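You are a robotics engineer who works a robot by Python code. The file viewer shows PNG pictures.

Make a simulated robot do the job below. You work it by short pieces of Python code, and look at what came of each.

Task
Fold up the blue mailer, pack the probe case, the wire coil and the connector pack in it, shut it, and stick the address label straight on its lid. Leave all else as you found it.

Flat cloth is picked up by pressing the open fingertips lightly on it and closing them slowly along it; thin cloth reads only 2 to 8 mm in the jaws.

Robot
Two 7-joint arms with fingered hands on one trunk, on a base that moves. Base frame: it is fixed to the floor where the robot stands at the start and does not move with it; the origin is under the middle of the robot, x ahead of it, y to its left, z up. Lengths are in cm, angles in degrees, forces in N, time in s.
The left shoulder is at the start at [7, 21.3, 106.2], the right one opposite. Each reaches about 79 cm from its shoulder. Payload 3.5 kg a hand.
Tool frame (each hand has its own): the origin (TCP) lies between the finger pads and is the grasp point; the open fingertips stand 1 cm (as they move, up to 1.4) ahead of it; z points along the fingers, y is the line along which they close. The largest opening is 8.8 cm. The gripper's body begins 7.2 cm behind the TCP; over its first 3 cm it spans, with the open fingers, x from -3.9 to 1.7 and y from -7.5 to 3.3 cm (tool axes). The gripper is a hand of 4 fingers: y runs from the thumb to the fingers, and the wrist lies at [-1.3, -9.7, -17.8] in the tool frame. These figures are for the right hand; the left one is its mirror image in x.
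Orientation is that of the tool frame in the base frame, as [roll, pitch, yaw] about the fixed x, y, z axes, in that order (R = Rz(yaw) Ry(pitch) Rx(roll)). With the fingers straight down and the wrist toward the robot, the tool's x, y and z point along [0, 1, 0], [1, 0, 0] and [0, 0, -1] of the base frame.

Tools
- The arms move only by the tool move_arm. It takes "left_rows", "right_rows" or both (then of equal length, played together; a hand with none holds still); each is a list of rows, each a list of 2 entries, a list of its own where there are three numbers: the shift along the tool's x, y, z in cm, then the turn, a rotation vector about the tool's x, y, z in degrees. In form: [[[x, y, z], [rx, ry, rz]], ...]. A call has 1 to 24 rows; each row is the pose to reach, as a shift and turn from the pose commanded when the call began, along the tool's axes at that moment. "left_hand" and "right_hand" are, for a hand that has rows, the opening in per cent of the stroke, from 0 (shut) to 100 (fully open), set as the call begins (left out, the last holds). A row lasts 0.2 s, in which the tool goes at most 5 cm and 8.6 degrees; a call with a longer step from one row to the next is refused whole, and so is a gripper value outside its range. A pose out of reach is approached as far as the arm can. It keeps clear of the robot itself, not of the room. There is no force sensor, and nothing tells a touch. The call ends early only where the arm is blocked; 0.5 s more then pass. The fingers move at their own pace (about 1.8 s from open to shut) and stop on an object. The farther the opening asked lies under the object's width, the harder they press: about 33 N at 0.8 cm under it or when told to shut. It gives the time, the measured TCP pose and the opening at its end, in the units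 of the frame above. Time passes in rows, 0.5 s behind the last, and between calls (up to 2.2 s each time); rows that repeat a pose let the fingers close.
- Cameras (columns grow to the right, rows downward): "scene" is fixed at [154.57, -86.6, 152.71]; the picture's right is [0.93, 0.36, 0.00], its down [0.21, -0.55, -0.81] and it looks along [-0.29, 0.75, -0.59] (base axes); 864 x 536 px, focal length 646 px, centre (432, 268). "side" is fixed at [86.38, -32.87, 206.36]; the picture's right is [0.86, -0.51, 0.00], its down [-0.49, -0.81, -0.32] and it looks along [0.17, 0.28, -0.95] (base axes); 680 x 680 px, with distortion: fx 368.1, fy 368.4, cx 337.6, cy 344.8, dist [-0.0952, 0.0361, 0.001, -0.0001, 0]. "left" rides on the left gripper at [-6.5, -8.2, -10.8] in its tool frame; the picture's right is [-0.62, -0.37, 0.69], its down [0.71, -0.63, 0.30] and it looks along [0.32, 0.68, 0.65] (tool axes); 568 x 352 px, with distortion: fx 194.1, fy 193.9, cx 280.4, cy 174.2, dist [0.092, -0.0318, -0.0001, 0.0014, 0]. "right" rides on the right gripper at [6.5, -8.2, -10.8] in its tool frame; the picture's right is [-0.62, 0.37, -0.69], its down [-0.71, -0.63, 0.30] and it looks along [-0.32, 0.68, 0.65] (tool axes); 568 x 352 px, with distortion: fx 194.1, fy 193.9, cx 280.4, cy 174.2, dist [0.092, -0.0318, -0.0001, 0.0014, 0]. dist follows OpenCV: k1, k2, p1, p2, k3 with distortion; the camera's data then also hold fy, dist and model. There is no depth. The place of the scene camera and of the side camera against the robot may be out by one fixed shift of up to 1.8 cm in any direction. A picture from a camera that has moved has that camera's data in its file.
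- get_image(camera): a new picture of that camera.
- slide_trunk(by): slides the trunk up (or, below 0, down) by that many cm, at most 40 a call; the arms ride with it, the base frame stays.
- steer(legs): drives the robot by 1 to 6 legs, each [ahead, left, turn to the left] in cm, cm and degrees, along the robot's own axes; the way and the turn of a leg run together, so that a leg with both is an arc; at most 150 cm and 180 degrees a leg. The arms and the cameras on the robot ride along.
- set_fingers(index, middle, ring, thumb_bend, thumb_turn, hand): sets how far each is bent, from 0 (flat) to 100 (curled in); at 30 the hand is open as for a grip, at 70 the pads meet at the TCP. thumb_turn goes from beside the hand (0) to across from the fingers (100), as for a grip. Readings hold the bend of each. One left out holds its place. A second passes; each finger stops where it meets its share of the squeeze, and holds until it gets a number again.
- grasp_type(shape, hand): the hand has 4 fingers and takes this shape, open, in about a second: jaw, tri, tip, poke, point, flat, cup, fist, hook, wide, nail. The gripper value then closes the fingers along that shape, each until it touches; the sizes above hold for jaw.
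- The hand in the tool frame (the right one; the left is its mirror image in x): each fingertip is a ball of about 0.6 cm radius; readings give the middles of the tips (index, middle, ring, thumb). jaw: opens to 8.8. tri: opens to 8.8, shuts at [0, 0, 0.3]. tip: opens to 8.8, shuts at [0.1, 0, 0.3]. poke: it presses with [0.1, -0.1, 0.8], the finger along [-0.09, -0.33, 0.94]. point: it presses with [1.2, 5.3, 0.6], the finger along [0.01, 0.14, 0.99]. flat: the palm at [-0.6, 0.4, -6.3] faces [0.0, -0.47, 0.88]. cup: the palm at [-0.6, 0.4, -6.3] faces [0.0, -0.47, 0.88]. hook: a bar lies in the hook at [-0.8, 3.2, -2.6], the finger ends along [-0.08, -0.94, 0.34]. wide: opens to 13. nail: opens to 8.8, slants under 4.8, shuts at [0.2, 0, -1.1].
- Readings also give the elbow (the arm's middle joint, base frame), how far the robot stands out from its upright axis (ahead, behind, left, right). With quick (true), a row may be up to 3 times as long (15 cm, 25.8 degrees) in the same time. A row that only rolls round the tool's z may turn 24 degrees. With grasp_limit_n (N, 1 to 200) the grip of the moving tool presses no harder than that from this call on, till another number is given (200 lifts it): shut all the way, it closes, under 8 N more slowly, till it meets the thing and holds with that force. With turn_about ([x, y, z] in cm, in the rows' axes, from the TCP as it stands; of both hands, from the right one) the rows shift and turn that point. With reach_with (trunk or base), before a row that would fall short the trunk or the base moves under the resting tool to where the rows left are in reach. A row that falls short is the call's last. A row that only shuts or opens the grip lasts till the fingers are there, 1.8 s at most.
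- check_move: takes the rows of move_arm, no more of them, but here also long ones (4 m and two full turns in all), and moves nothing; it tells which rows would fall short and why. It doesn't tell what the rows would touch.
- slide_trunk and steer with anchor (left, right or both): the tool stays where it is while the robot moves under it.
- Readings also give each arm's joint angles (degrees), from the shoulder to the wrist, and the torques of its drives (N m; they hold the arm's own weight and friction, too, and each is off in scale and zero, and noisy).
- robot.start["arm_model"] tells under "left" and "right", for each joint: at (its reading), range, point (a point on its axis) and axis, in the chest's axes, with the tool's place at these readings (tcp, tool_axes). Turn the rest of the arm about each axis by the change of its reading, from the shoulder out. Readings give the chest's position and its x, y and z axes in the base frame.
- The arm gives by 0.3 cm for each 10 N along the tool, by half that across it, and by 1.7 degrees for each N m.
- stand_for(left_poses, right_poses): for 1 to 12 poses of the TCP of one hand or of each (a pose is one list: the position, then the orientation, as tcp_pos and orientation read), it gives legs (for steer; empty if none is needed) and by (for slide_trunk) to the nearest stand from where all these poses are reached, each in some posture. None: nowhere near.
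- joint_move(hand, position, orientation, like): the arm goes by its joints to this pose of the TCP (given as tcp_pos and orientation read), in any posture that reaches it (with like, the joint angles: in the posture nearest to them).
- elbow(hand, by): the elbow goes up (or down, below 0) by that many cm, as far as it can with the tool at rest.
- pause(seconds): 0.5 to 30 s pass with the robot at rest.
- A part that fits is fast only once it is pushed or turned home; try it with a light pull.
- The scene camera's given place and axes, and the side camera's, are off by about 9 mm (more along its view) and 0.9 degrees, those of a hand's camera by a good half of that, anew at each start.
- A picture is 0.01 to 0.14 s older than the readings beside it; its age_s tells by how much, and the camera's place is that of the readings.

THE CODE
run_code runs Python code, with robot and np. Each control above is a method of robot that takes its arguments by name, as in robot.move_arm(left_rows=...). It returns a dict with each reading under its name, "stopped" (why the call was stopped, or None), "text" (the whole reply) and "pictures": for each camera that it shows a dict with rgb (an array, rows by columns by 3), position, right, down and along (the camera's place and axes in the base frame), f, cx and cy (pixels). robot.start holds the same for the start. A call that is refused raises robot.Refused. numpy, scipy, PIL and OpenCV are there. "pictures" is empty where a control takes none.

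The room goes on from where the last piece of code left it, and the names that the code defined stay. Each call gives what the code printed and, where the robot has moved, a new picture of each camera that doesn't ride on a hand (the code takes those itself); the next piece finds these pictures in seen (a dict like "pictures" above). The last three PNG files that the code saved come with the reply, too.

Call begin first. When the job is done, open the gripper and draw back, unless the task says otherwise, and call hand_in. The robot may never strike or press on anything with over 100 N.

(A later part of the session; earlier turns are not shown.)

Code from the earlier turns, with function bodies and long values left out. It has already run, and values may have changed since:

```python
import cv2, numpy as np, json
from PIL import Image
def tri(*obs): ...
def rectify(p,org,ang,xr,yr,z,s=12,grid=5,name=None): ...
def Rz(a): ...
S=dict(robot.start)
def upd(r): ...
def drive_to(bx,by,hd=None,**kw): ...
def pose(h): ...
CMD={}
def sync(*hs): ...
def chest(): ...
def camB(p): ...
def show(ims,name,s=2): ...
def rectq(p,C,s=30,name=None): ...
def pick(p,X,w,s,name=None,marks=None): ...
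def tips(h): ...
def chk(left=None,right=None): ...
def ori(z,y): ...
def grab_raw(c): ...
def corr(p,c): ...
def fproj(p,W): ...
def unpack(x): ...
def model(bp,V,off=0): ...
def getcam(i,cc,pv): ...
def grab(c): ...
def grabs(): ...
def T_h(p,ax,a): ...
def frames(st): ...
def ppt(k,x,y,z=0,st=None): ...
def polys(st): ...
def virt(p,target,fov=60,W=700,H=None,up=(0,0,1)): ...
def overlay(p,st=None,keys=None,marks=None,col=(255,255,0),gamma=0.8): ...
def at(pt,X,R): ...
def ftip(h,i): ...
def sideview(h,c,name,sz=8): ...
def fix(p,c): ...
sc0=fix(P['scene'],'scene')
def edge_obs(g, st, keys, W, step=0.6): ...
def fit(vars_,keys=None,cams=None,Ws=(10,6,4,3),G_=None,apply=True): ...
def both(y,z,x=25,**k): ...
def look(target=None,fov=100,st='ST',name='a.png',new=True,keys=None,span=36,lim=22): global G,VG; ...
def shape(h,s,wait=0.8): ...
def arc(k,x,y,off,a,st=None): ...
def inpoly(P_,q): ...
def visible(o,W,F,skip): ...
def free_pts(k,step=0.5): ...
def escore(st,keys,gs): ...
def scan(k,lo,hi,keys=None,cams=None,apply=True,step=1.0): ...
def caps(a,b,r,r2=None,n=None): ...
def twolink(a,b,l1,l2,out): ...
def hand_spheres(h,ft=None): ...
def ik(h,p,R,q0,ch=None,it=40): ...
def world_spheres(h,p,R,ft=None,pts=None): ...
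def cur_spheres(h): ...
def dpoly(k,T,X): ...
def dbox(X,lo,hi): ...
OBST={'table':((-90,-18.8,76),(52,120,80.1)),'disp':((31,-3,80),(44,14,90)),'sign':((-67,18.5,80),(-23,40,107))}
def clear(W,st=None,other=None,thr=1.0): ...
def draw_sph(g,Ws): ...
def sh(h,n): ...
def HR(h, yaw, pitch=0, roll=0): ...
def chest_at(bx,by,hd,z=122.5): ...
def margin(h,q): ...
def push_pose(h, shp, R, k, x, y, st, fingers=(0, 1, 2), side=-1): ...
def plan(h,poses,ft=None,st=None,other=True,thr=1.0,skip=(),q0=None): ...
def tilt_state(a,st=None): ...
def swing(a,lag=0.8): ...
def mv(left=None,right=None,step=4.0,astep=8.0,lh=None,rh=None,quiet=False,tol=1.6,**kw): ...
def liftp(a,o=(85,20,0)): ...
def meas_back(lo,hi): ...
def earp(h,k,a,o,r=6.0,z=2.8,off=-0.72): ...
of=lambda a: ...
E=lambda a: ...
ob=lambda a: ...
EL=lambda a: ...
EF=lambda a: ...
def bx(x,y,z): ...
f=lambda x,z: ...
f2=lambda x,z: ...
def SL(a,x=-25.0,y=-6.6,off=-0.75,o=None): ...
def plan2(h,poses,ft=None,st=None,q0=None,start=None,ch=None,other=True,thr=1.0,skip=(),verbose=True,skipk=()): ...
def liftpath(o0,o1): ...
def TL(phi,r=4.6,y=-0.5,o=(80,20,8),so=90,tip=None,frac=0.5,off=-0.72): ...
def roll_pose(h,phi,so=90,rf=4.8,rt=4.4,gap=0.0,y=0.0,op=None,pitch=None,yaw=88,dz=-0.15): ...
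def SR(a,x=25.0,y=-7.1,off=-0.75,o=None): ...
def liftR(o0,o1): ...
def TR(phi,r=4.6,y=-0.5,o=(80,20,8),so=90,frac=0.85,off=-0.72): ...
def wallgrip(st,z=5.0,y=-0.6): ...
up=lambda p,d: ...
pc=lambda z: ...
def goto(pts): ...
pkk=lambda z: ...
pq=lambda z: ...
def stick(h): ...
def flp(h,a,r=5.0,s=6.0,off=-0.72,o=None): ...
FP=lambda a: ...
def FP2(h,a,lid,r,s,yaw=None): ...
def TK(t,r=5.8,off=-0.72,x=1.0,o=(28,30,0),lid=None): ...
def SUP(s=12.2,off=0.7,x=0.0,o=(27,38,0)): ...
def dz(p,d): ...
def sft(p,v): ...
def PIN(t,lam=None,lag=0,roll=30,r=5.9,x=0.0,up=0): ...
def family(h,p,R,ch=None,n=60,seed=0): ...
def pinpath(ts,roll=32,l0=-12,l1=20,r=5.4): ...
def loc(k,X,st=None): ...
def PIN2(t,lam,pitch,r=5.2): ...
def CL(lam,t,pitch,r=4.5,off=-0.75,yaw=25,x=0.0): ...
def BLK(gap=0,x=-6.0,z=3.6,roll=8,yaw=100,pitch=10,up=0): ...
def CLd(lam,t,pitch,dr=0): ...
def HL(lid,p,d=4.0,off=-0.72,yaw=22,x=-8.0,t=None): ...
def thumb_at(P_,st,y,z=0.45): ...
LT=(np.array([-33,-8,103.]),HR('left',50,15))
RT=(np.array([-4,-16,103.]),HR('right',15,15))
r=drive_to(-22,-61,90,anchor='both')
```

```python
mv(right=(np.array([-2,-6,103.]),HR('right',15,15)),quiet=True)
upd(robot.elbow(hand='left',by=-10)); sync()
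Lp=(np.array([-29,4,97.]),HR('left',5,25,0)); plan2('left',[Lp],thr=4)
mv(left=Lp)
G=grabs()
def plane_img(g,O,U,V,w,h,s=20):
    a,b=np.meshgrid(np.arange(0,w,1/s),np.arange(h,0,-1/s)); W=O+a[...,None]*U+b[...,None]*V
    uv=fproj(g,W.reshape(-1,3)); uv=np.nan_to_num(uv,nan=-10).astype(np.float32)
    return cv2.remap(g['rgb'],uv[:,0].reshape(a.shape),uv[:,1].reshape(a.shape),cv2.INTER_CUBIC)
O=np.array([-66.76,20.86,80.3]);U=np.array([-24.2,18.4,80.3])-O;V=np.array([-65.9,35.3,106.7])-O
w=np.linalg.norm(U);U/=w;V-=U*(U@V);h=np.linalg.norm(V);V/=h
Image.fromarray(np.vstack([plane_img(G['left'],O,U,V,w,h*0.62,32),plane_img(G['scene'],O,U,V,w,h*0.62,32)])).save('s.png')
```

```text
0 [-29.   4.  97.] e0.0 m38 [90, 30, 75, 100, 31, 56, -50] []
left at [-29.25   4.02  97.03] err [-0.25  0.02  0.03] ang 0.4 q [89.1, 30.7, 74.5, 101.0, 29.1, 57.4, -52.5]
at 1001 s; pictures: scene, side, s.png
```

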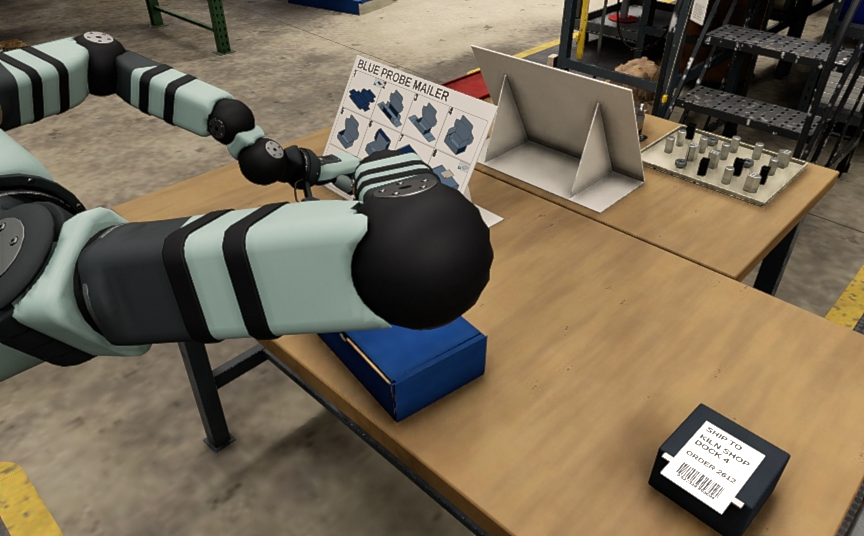

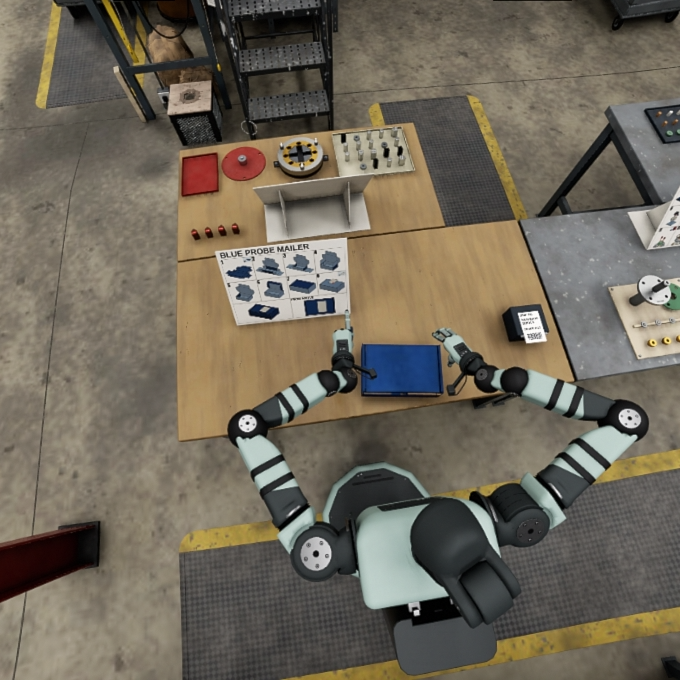

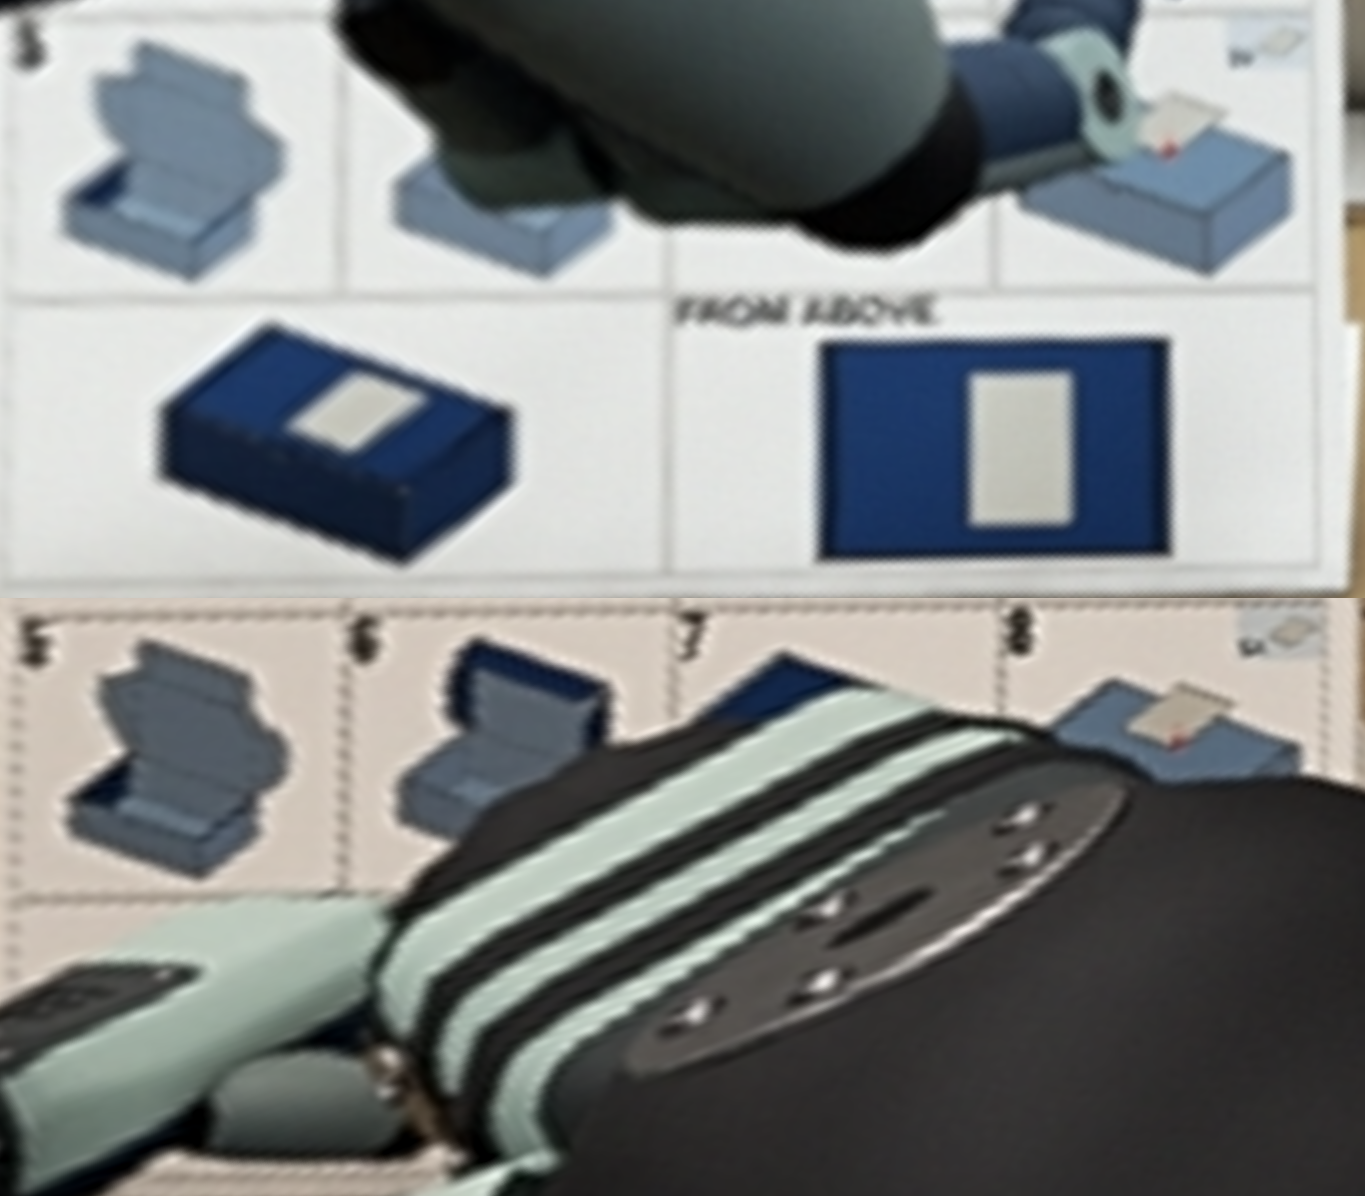

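```python
mv(left=(np.array([-42,-8,100.]),HR('left',35,15)),quiet=True)
r=drive_to(9,-63,90); sync(); print(r['stopped'],pose('left')[0],pose('right')[0])
V1=(np.array([40,-10,93.]),HR('right',0,25,0))
plan2('right',[V1],thr=4); chk(right=V1)
mv(right=V1)
look(target=[37.5,1,86],span=11,st=None,fov=65)
```

```text
base [  9.2  -63.57  90.16]
None [-10.88 -10.26 100.09] [ 29.44  -8.31 102.91]
0 [ 40. -10.  93.] e0.0 m16 [100, 74, 37, 122, -21, 43, -92] []
every row is in reach
right fingertips at the last pose, as now bent (base frame): [[166.8, -34.9, 95.0], [168.0, -35.4, 94.8], [169.5, -35.9, 95.1], [164.2, -43.6, 90.8]]
right at [39.97 -9.77 93.17] err [-0.03  0.23  0.17] ang 0.4 q [102.4, 74.5, 35.0, 122.7, -20.8, 43.3, -91.2]
at 1007 s; pictures: scene, side, a.png
```

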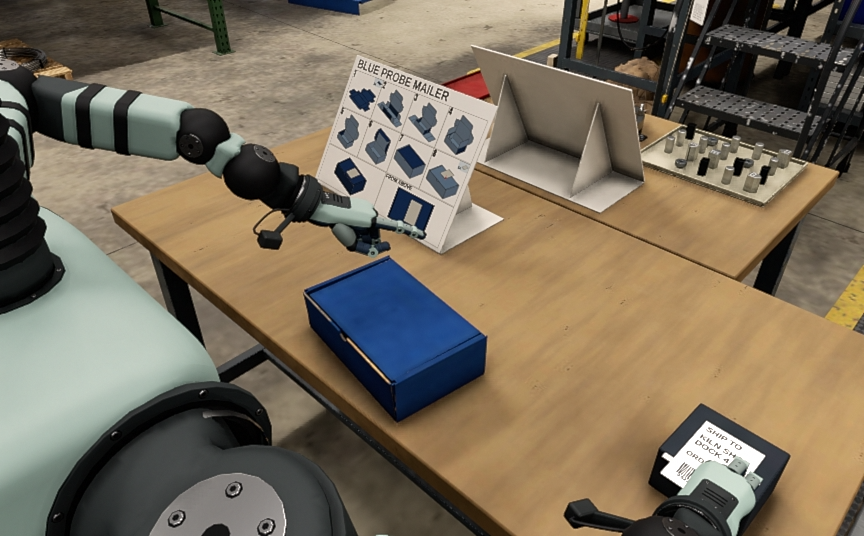

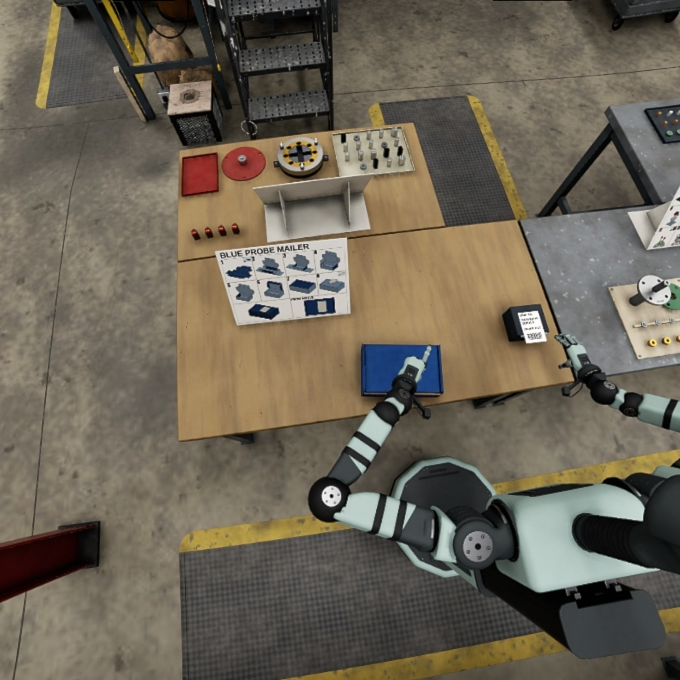

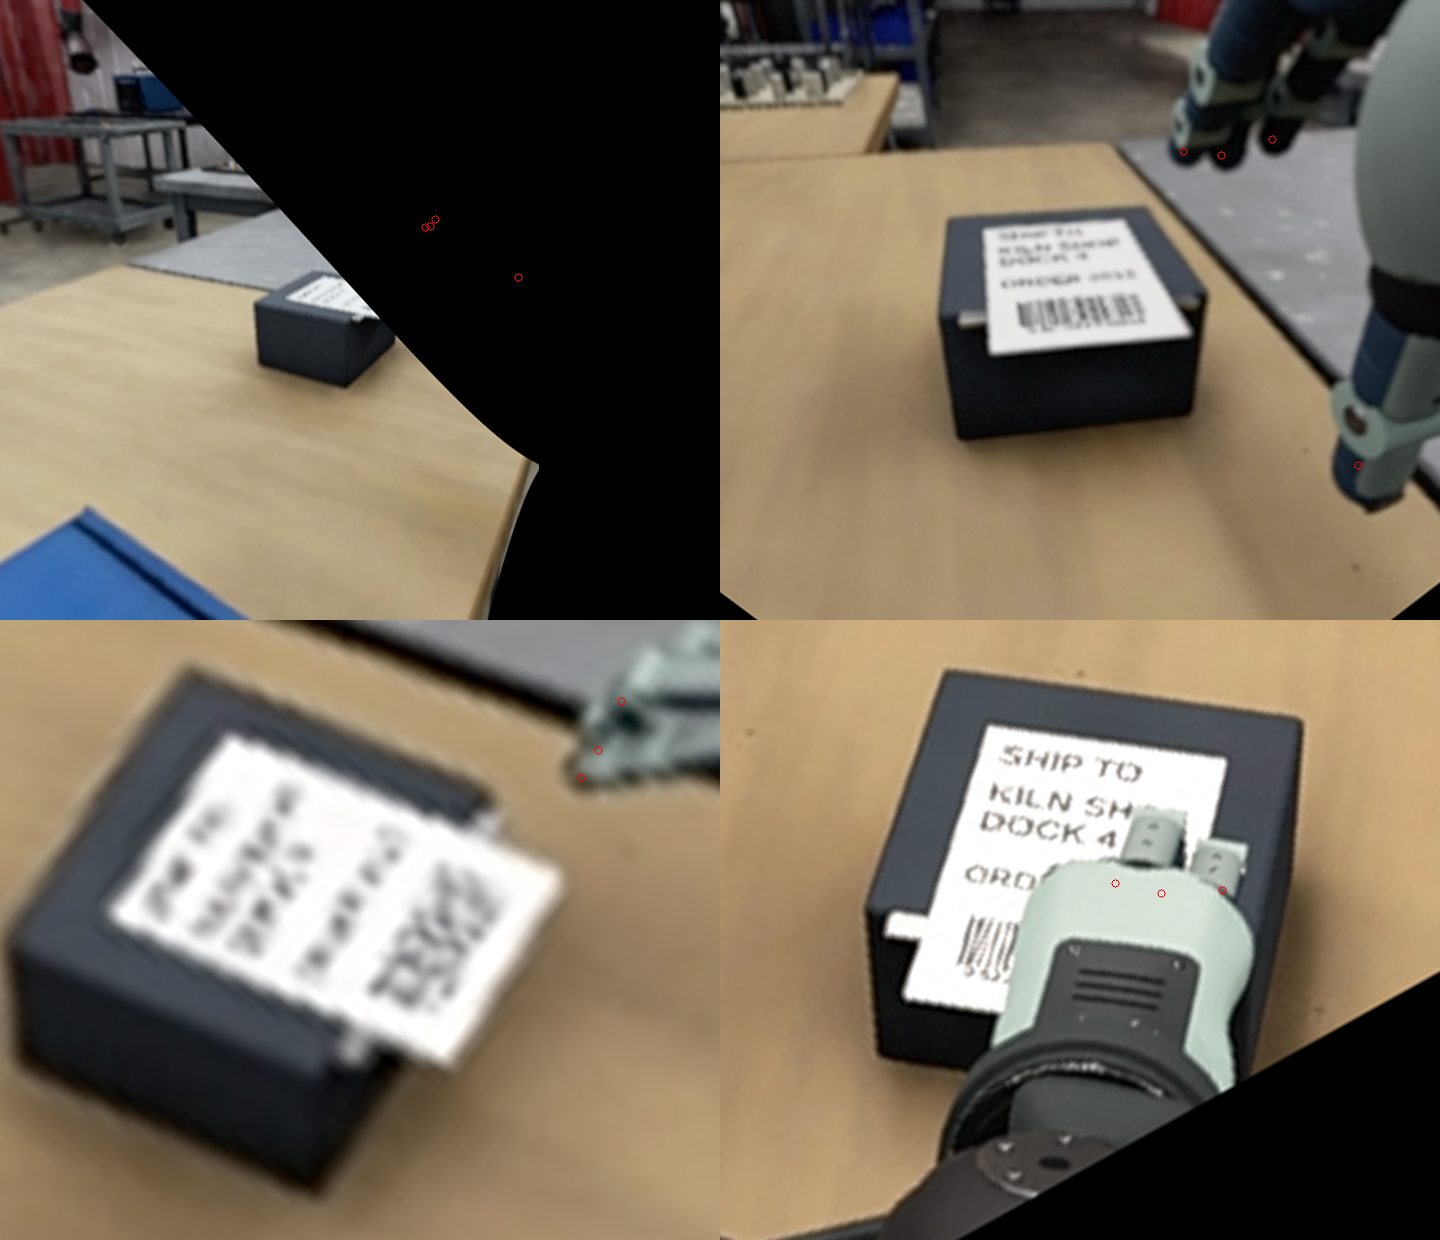

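```python
r_,s_,d_=VG['right'],VG['scene'],VG['side']
print('TL',tri((r_,262,229),(s_,267,106),(d_,107,293)))
print('TR',tri((r_,406,219),(s_,507,139),(d_,230,112)))
print('BL',tri((r_,270,354),(s_,185,379),(d_,447,448)))
print('BR',tri((r_,473,335),(d_,566,258)))
print('barL front top',tri((r_,239,321),(s_,164,311)))
print('disp front-left top',tri((r_,219,314),(s_,147,291)))
print('disp front-left bot',tri((r_,238,440),(s_,158,436)))
print('disp back-left top',tri((r_,227,218),(s_,227,51)),'back-right',tri((r_,426,206),(s_,583,100)))
Image.fromarray(np.hstack([rectify(G['right'],[37.5,2],0,(-8,8),(-8,10),87.7,35,1),rectify(sc0,[37.5,2],0,(-8,8),(-8,10),87.7,35,1)])).save('r.png')
```

```text
TL (array([33.48,  7.53, 87.79]), [0.12, 0.06, 0.18])
TR (array([41.26,  7.22, 87.84]), [0.1, 0.12, 0.09])
BL (array([33.14, -3.91, 87.59]), [0.03, 0.02, 0.02])
BR (array([40.9 , -4.31, 87.64]), [0.0, 0.0])
barL front top (array([32.  , -1.39, 87.58]), [0.03, 0.03])
disp front-left top (array([31.25, -0.59, 87.49]), [0.03, 0.03])
disp front-left bot (array([31.14, -0.15, 79.99]), [0.03, 0.03])
disp back-left top (array([31.55, 10.17, 87.41]), [0.05, 0.05]) back-right (array([43.28,  9.73, 87.45]), [0.02, 0.02])
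at 1007 s; pictures: r.png
```

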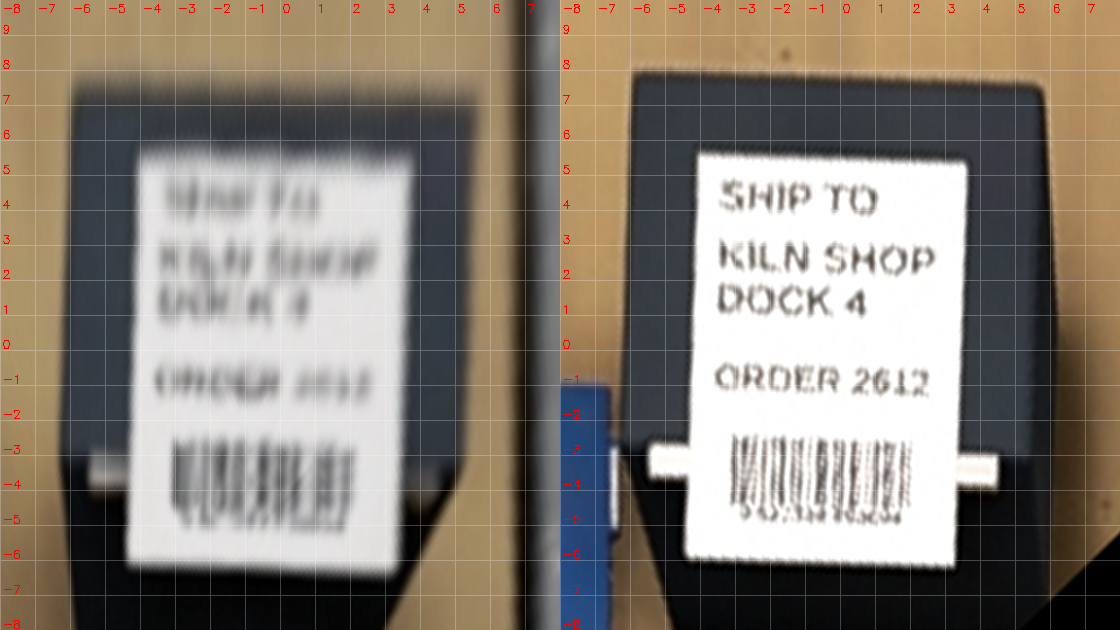

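```python
mv(right=(np.array([38,-13,94.]),HR('right',0,35,0)),quiet=True)
for s in ('tri','tip'):
    shape('right',s,0.5)
    mv(right=[CMD['right']]*2,rh=45,quiet=True); upd(robot.pause(seconds=1)); print(s,45,S['right_fingertips'])
    mv(right=[CMD['right']]*2,rh=0,grasp_limit_n=12,quiet=True); upd(robot.pause(seconds=1.5)); print(s,0,S['right_fingertips'],S['right_bend'])
    g=grabs()['right']; Image.fromarray(overlay(virt(g,pose('right')[0],50,600,500),None,None,tips('right'))).save(s+'.png')
```

```text
tri 45 [[0.65, 2.57, 0.28], [-0.73, 2.6, 0.35], [-2.07, -0.67, -4.59], [-0.02, -2.63, 0.22]]
tri 0 [[0.78, 0.07, 0.25], [-0.9, -0.14, 0.2], [-2.13, -0.41, -5.49], [-0.06, -0.07, 0.14]] [71.0, 72.0, 100.0, 73.0, 100.0]
tip 45 [[-0.03, 2.64, 0.26], [-0.79, -0.29, -4.06], [-2.17, -0.57, -4.59], [-0.02, -2.6, 0.21]]
tip 0 [[0.29, -0.27, 0.19], [-0.64, -0.14, -4.57], [-2.06, -0.43, -5.23], [-0.44, 0.18, 0.12]] [72.0, 98.0, 99.0, 70.0, 100.0]
at 1026 s; pictures: scene, side, tri.png, tip.png
```

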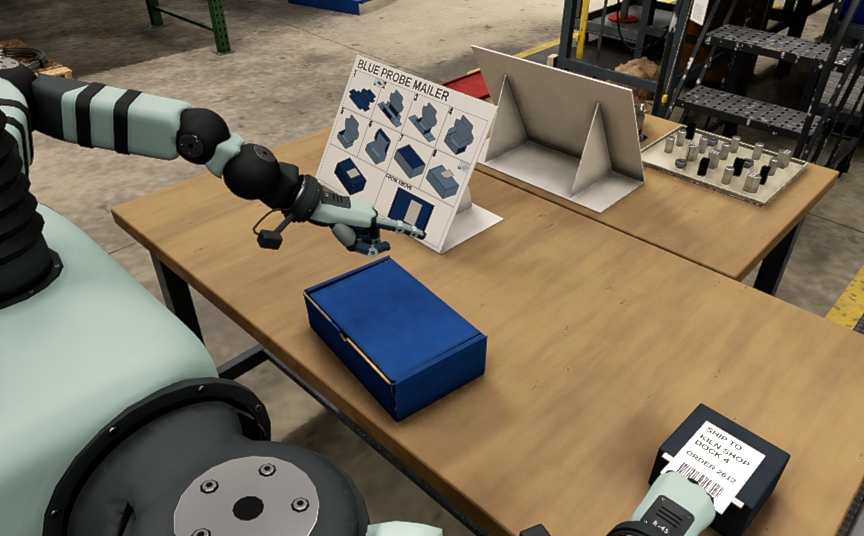

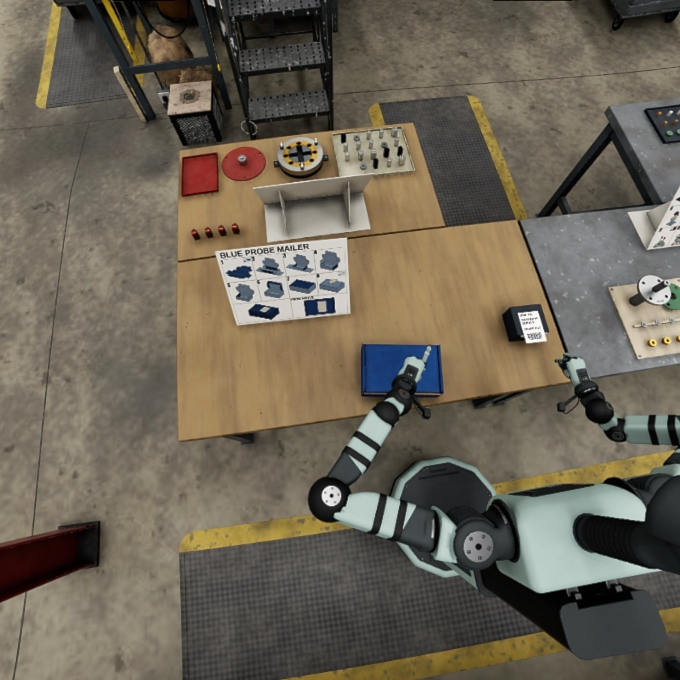

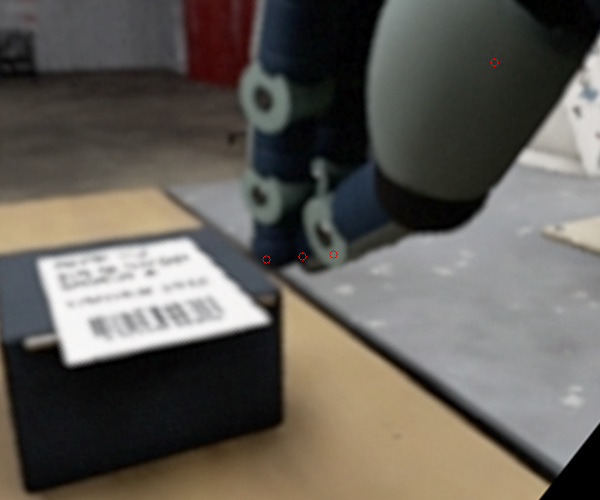

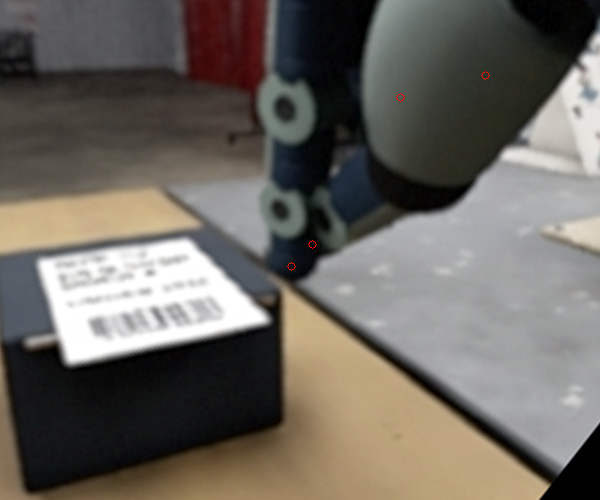

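```python
shape('right','tri',0.5); mv(right=[CMD['right']]*2,rh=45,quiet=True); upd(robot.pause(seconds=1))
TRI45=np.array(S['right_fingertips']); TRI0=np.array([[0.7,0.62,0.25],[-0.8,0.62,0.25],[-2.1,-0.5,-5],[-0.05,-0.62,0.2]])
OBST['disp']=((31.2,-0.9,80),(43.4,10.2,87.5)); OBST['bar']=((32,-1.65,87.2),(42.1,-0.5,87.6)); OBST['table2']=((52,-22,70),(150,60,80.5))
LF=np.array([37.02,-4.11,87.65]); la=-2.0
def PK(back=0,up=0,pitch=63):
    return at([-0.05,0,0.22],LF+Rz(la)@np.array([0,1.15-back,up]),Rz(la)@HR('right',0,pitch))
print(chest()[0],S['right_joint angles'])
for cz in (122,112,104):
    ch=chest_at(9.2,-61.5,90.2,cz); q0,_,_=ik('right',*CMD['right'],S['right_joint angles'],ch=ch)
    print(cz); plan2('right',[PK(6,2),PK(3),PK(0),PK(3,3)],ft=TRI45,ch=ch,q0=q0,thr=2.5,other=None)
chk(right=[PK(6,2),PK(3),PK(0)])
```

```text
[  9.14 -58.93 123.63] [83.5, 70.1, 34.5, 127.4, -63.7, 41.9, -121.9]
122
0 [36.8 -9.2 89.7] e0.0 m2 [24, 52, 93, 98, -80, 10, -136] []
1 [36.9 -6.2 87.7] e0.0 m5 [26, 47, 94, 87, -76, 10, -130] []
2 [37.  -3.2 87.7] e0.0 m12 [29, 45, 96, 82, -72, 11, -126] [(1.7, 'index', 'bar'), (1.7, 'middle', 'bar'), (1.9, 'middle', 'disp'), (2.0, 'index', 'disp')]
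3 [36.9 -6.2 90.7] e0.0 m8 [27, 51, 94, 95, -76, 13, -134] []
112
0 [36.8 -9.2 89.7] e0.0 m2 [37, 63, 85, 120, -82, 20, -146] []
1 [36.9 -6.2 87.7] e0.0 m4 [39, 59, 86, 111, -78, 21, -140] []
2 [37.  -3.2 87.7] e0.0 m11 [42, 57, 88, 105, -73, 23, -135] [(1.7, 'index', 'bar'), (1.7, 'middle', 'bar'), (1.9, 'middle', 'disp'), (2.0, 'index', 'disp')]
3 [36.9 -6.2 90.7] e0.0 m7 [41, 63, 87, 117, -76, 24, -142] []
104
0 [36.8 -9.2 89.7] e1.7 m2 [167, 145, -4, 136, -22, 24, -158] []
1 [36.9 -6.2 87.7] e1.5 m2 [168, 145, -4, 129, -19, 18, -155] []
2 [37.  -3.2 87.7] e4.0 m2 [168, 145, -1, 126, -14, 14, -152] [(1.7, 'index', 'bar'), (1.7, 'middle', 'bar'), (1.9, 'middle', 'disp'), (2.0, 'index', 'disp')]
3 [36.9 -6.2 90.7] e3.0 m2 [168, 145, 0, 132, -14, 21, -153] []
every row is in reach
right fingertips at the last pose, as now bent (base frame): [[165.4, -30.2, 90.0], [166.7, -30.9, 89.9], [165.5, -36.7, 89.3], [165.0, -32.8, 85.4]]
at 1032 s; pictures: scene, side
```

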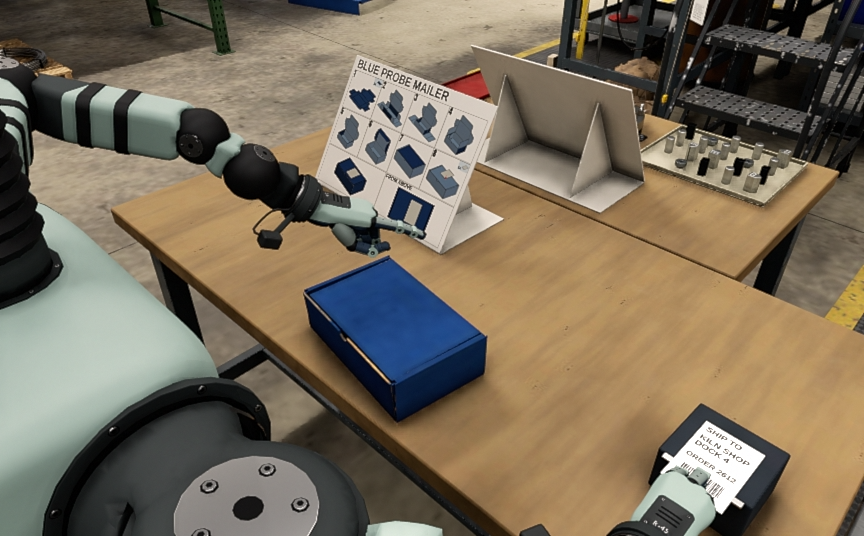

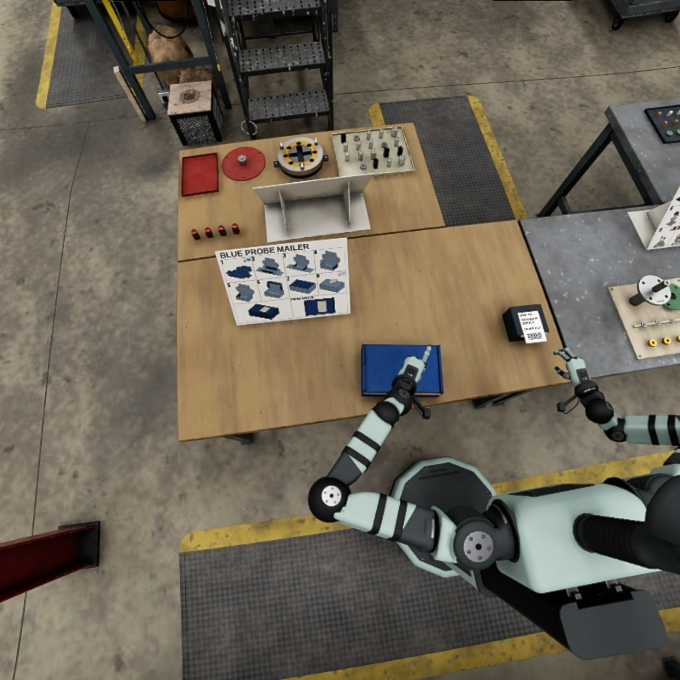

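```python
mv(right=[PK(6,3),PK(3.2)],step=2,astep=5)
print(tips('right'),S['right_elbow'])
G=grabs()
LC=np.array([[33.48,7.53,87.75],[41.26,7.22,87.75],[40.9,-4.31,87.65],[33.14,-3.91,87.65]])
def lab_look(C,target,fov=60,span=10,name='a.png',cams=('left','right','side','scene'),tp=True):
    global VG
    ims=[]; VG={}; target=np.array(target,float)
    for c in cams:
        g=G[c]; fv=fov if c in('left','right') else 2*np.degrees(np.arctan(span/np.linalg.norm(g['position']-target)))
        v=VG[c]=virt(g,target,fv,720,620); im=np.ascontiguousarray(overlay(v,None,None,np.vstack([tips('left'),tips('right')])) if tp else v['rgb'].copy())
        if C is not None:
            for u in fproj(v,C):
                if np.all(np.isfinite(u)): cv2.drawMarker(im,(int(round(u[0])),int(round(u[1]))),(0,255,0),cv2.MARKER_CROSS,9,1)
        ims.append(im)
    Image.fromarray(np.vstack([np.hstack(ims[:2]),np.hstack(ims[2:])]) if len(ims)==4 else np.hstack(ims)).save(name)
lab_look(LC,[37,-2,87.7])
```

```text
right at [36.92 -6.34 87.83] err [0.03 0.01 0.08] ang 0.2 q [31.6, 45.4, 84.2, 81.9, -80.9, 13.7, -125.2]
[[ 36.33  -4.99  89.93]
 [ 37.79  -5.    89.94]
 [ 38.92 -10.76  89.38]
 [ 36.88  -7.35  85.39]] [160.99, -75.05, 103.19]
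at 1034 s; pictures: scene, side, a.png
```

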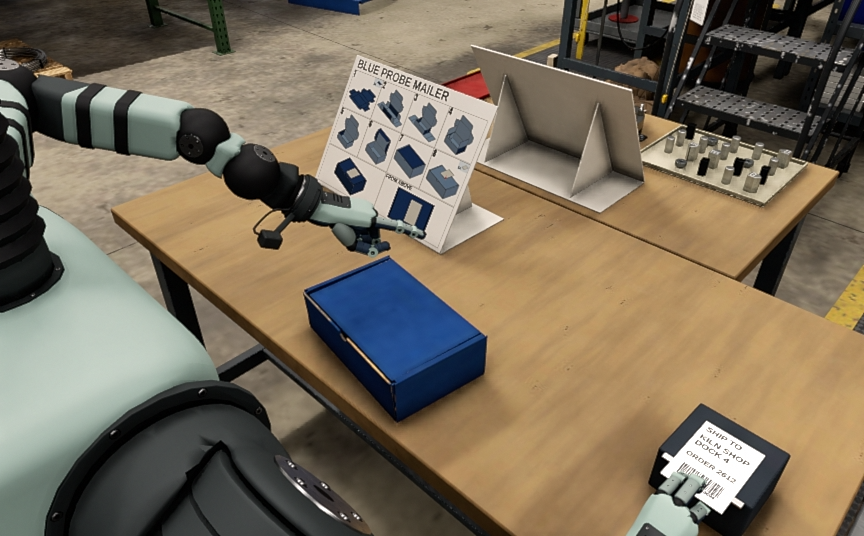

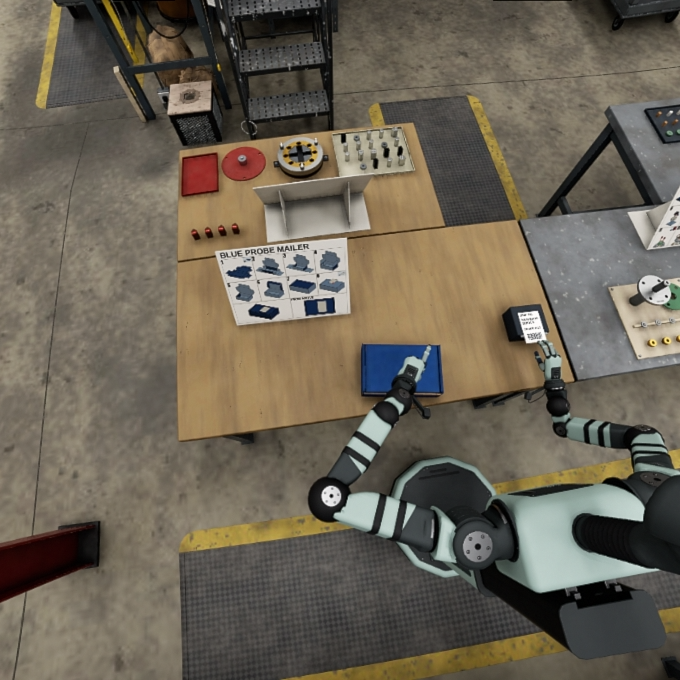

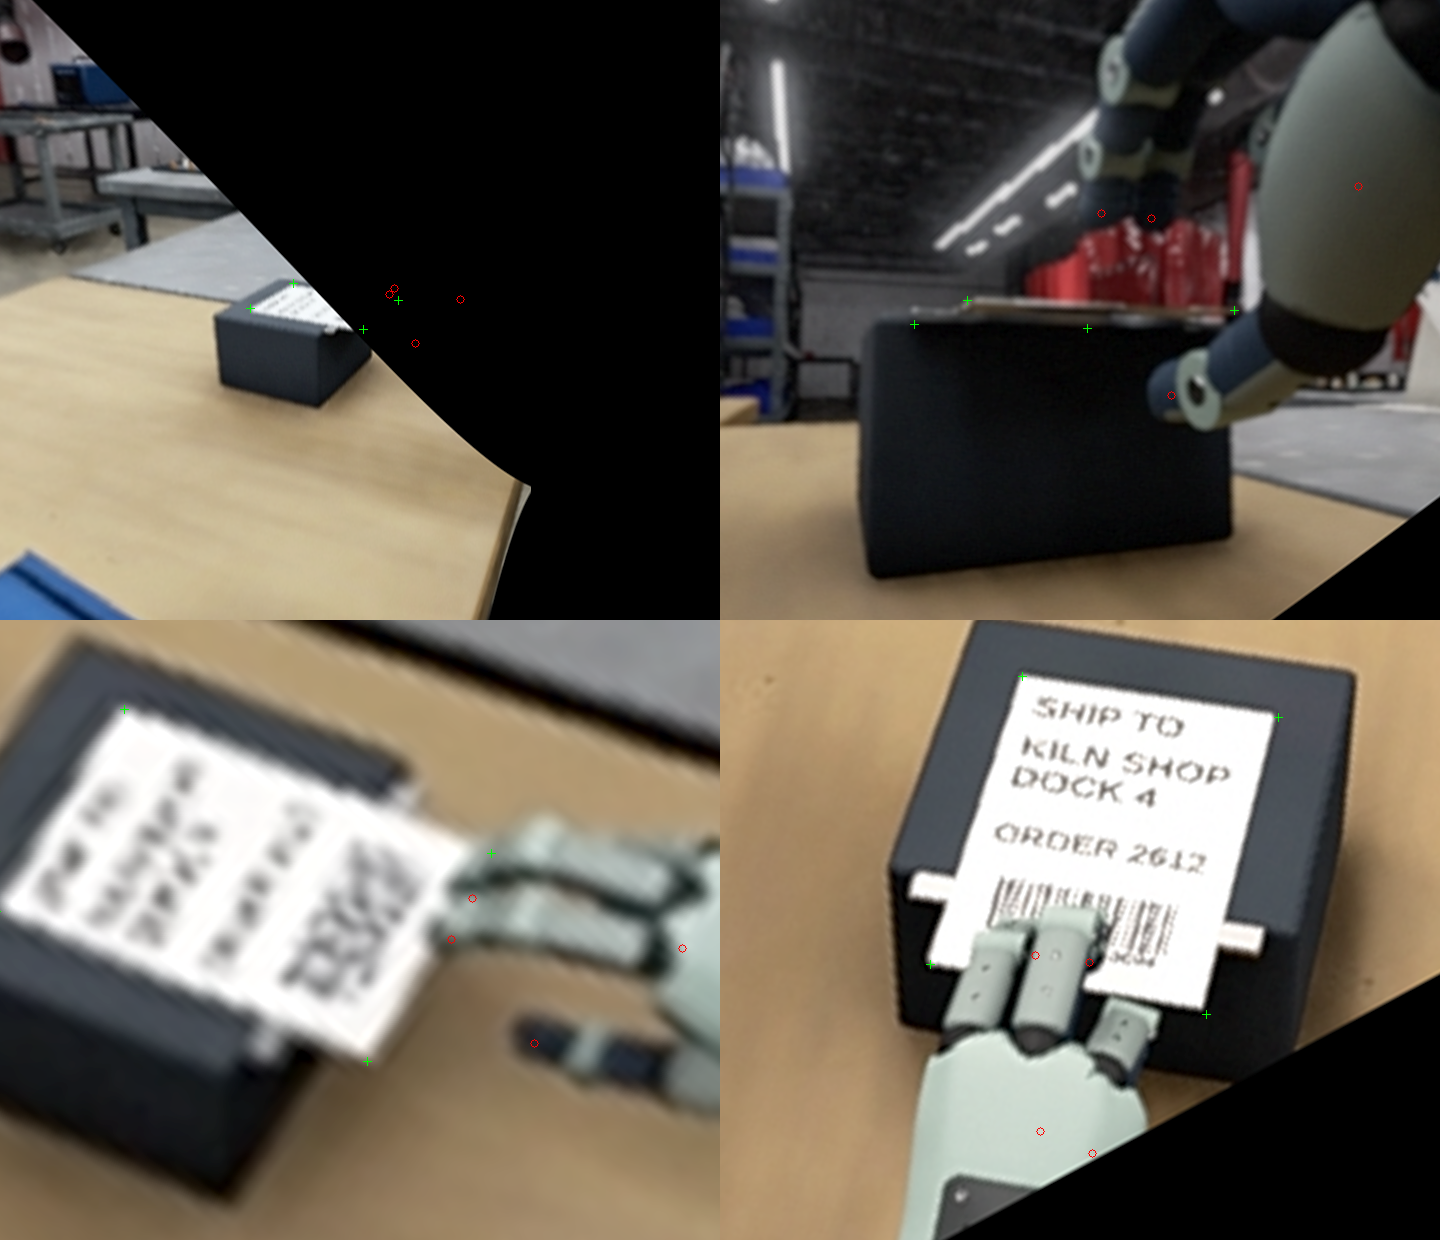

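```python
mv(right=PK(-0.15,0.0),step=1)
mv(right=[CMD['right']]*3,rh=0,grasp_limit_n=15,quiet=True); upd(robot.pause(seconds=1.5))
print(tips('right'),S['right_fingertips'],S['right_gripper_width'],S['right_bend'])
G=grabs(); lab_look(LC,[37,-2,87.7])
```

```text
right at [37.02 -2.87 87.8 ] err [0.02 0.14 0.05] ang 0.2 q [34.8, 42.4, 85.1, 74.8, -76.4, 14.6, -120.5]
[[35.94 -2.57 87.98]
 [38.01 -2.58 88.16]
 [38.82 -8.09 90.07]
 [37.01 -3.1  87.17]] [[0.99, 0.09, 0.33], [-1.08, 0.29, 0.31], [-2.09, -0.39, -5.45], [-0.1, -0.85, 0.25]] 0.0 [70.0, 71.0, 100.0, 68.0, 100.0]
at 1040 s; pictures: scene, side, a.png
```

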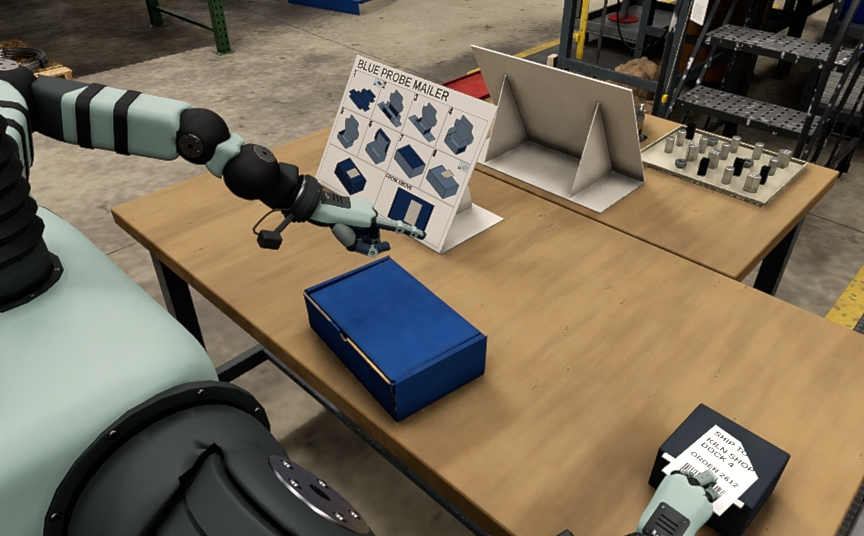

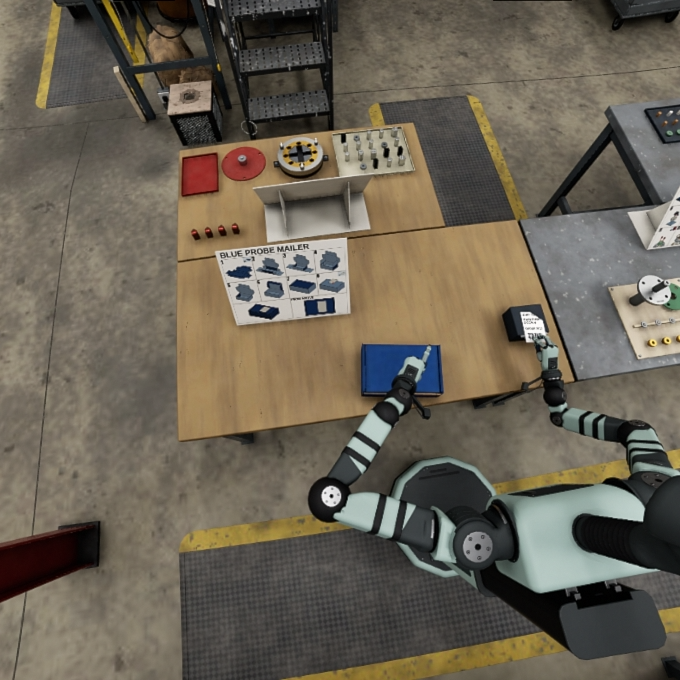

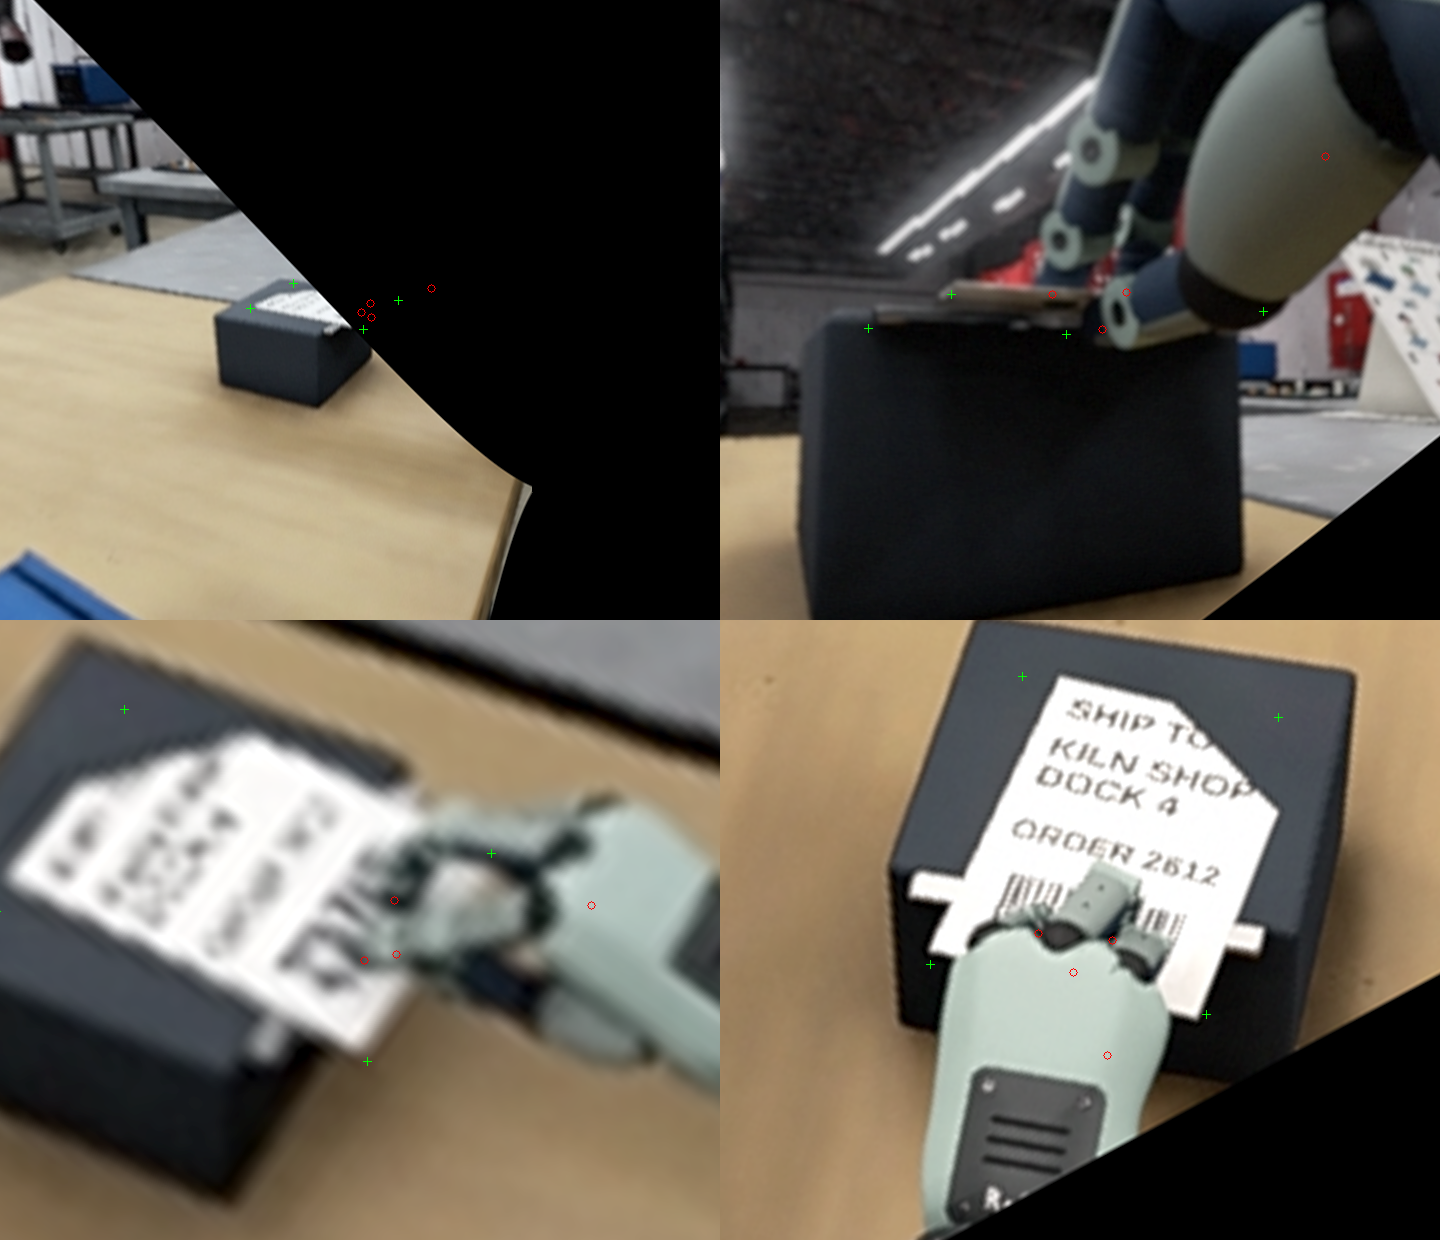

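```python
p=CMD['right']
mv(right=[sft(p,[0,0,1.5]),sft(p,[0,0.1,3]),sft(p,[0,0,5]),sft(p,[0,-1,9])],step=0.6)
print(tips('right'),S['right_fingertips'],S['right_gripper_width'],S['right_bend'])
G=grabs(); lab_look(None,pose('right')[0]+[0,4,-2],span=11)
```

```text
right at [36.98 -3.93 96.86] err [-0.03  0.08  0.11] ang 0.4 q [41.3, 55.4, 84.9, 101.5, -75.5, 20.7, -133.2]
[[36.64 -3.57 96.87]
 [37.8  -3.55 96.88]
 [38.89 -9.05 98.95]
 [36.89 -4.08 96.41]] [[0.35, 0.16, 0.3], [-0.81, 0.2, 0.35], [-2.09, -0.39, -5.45], [0.08, -0.47, 0.06]] 0.0 [70.0, 71.0, 100.0, 69.0, 100.0]
at 1043 s; pictures: scene, side, a.png
```

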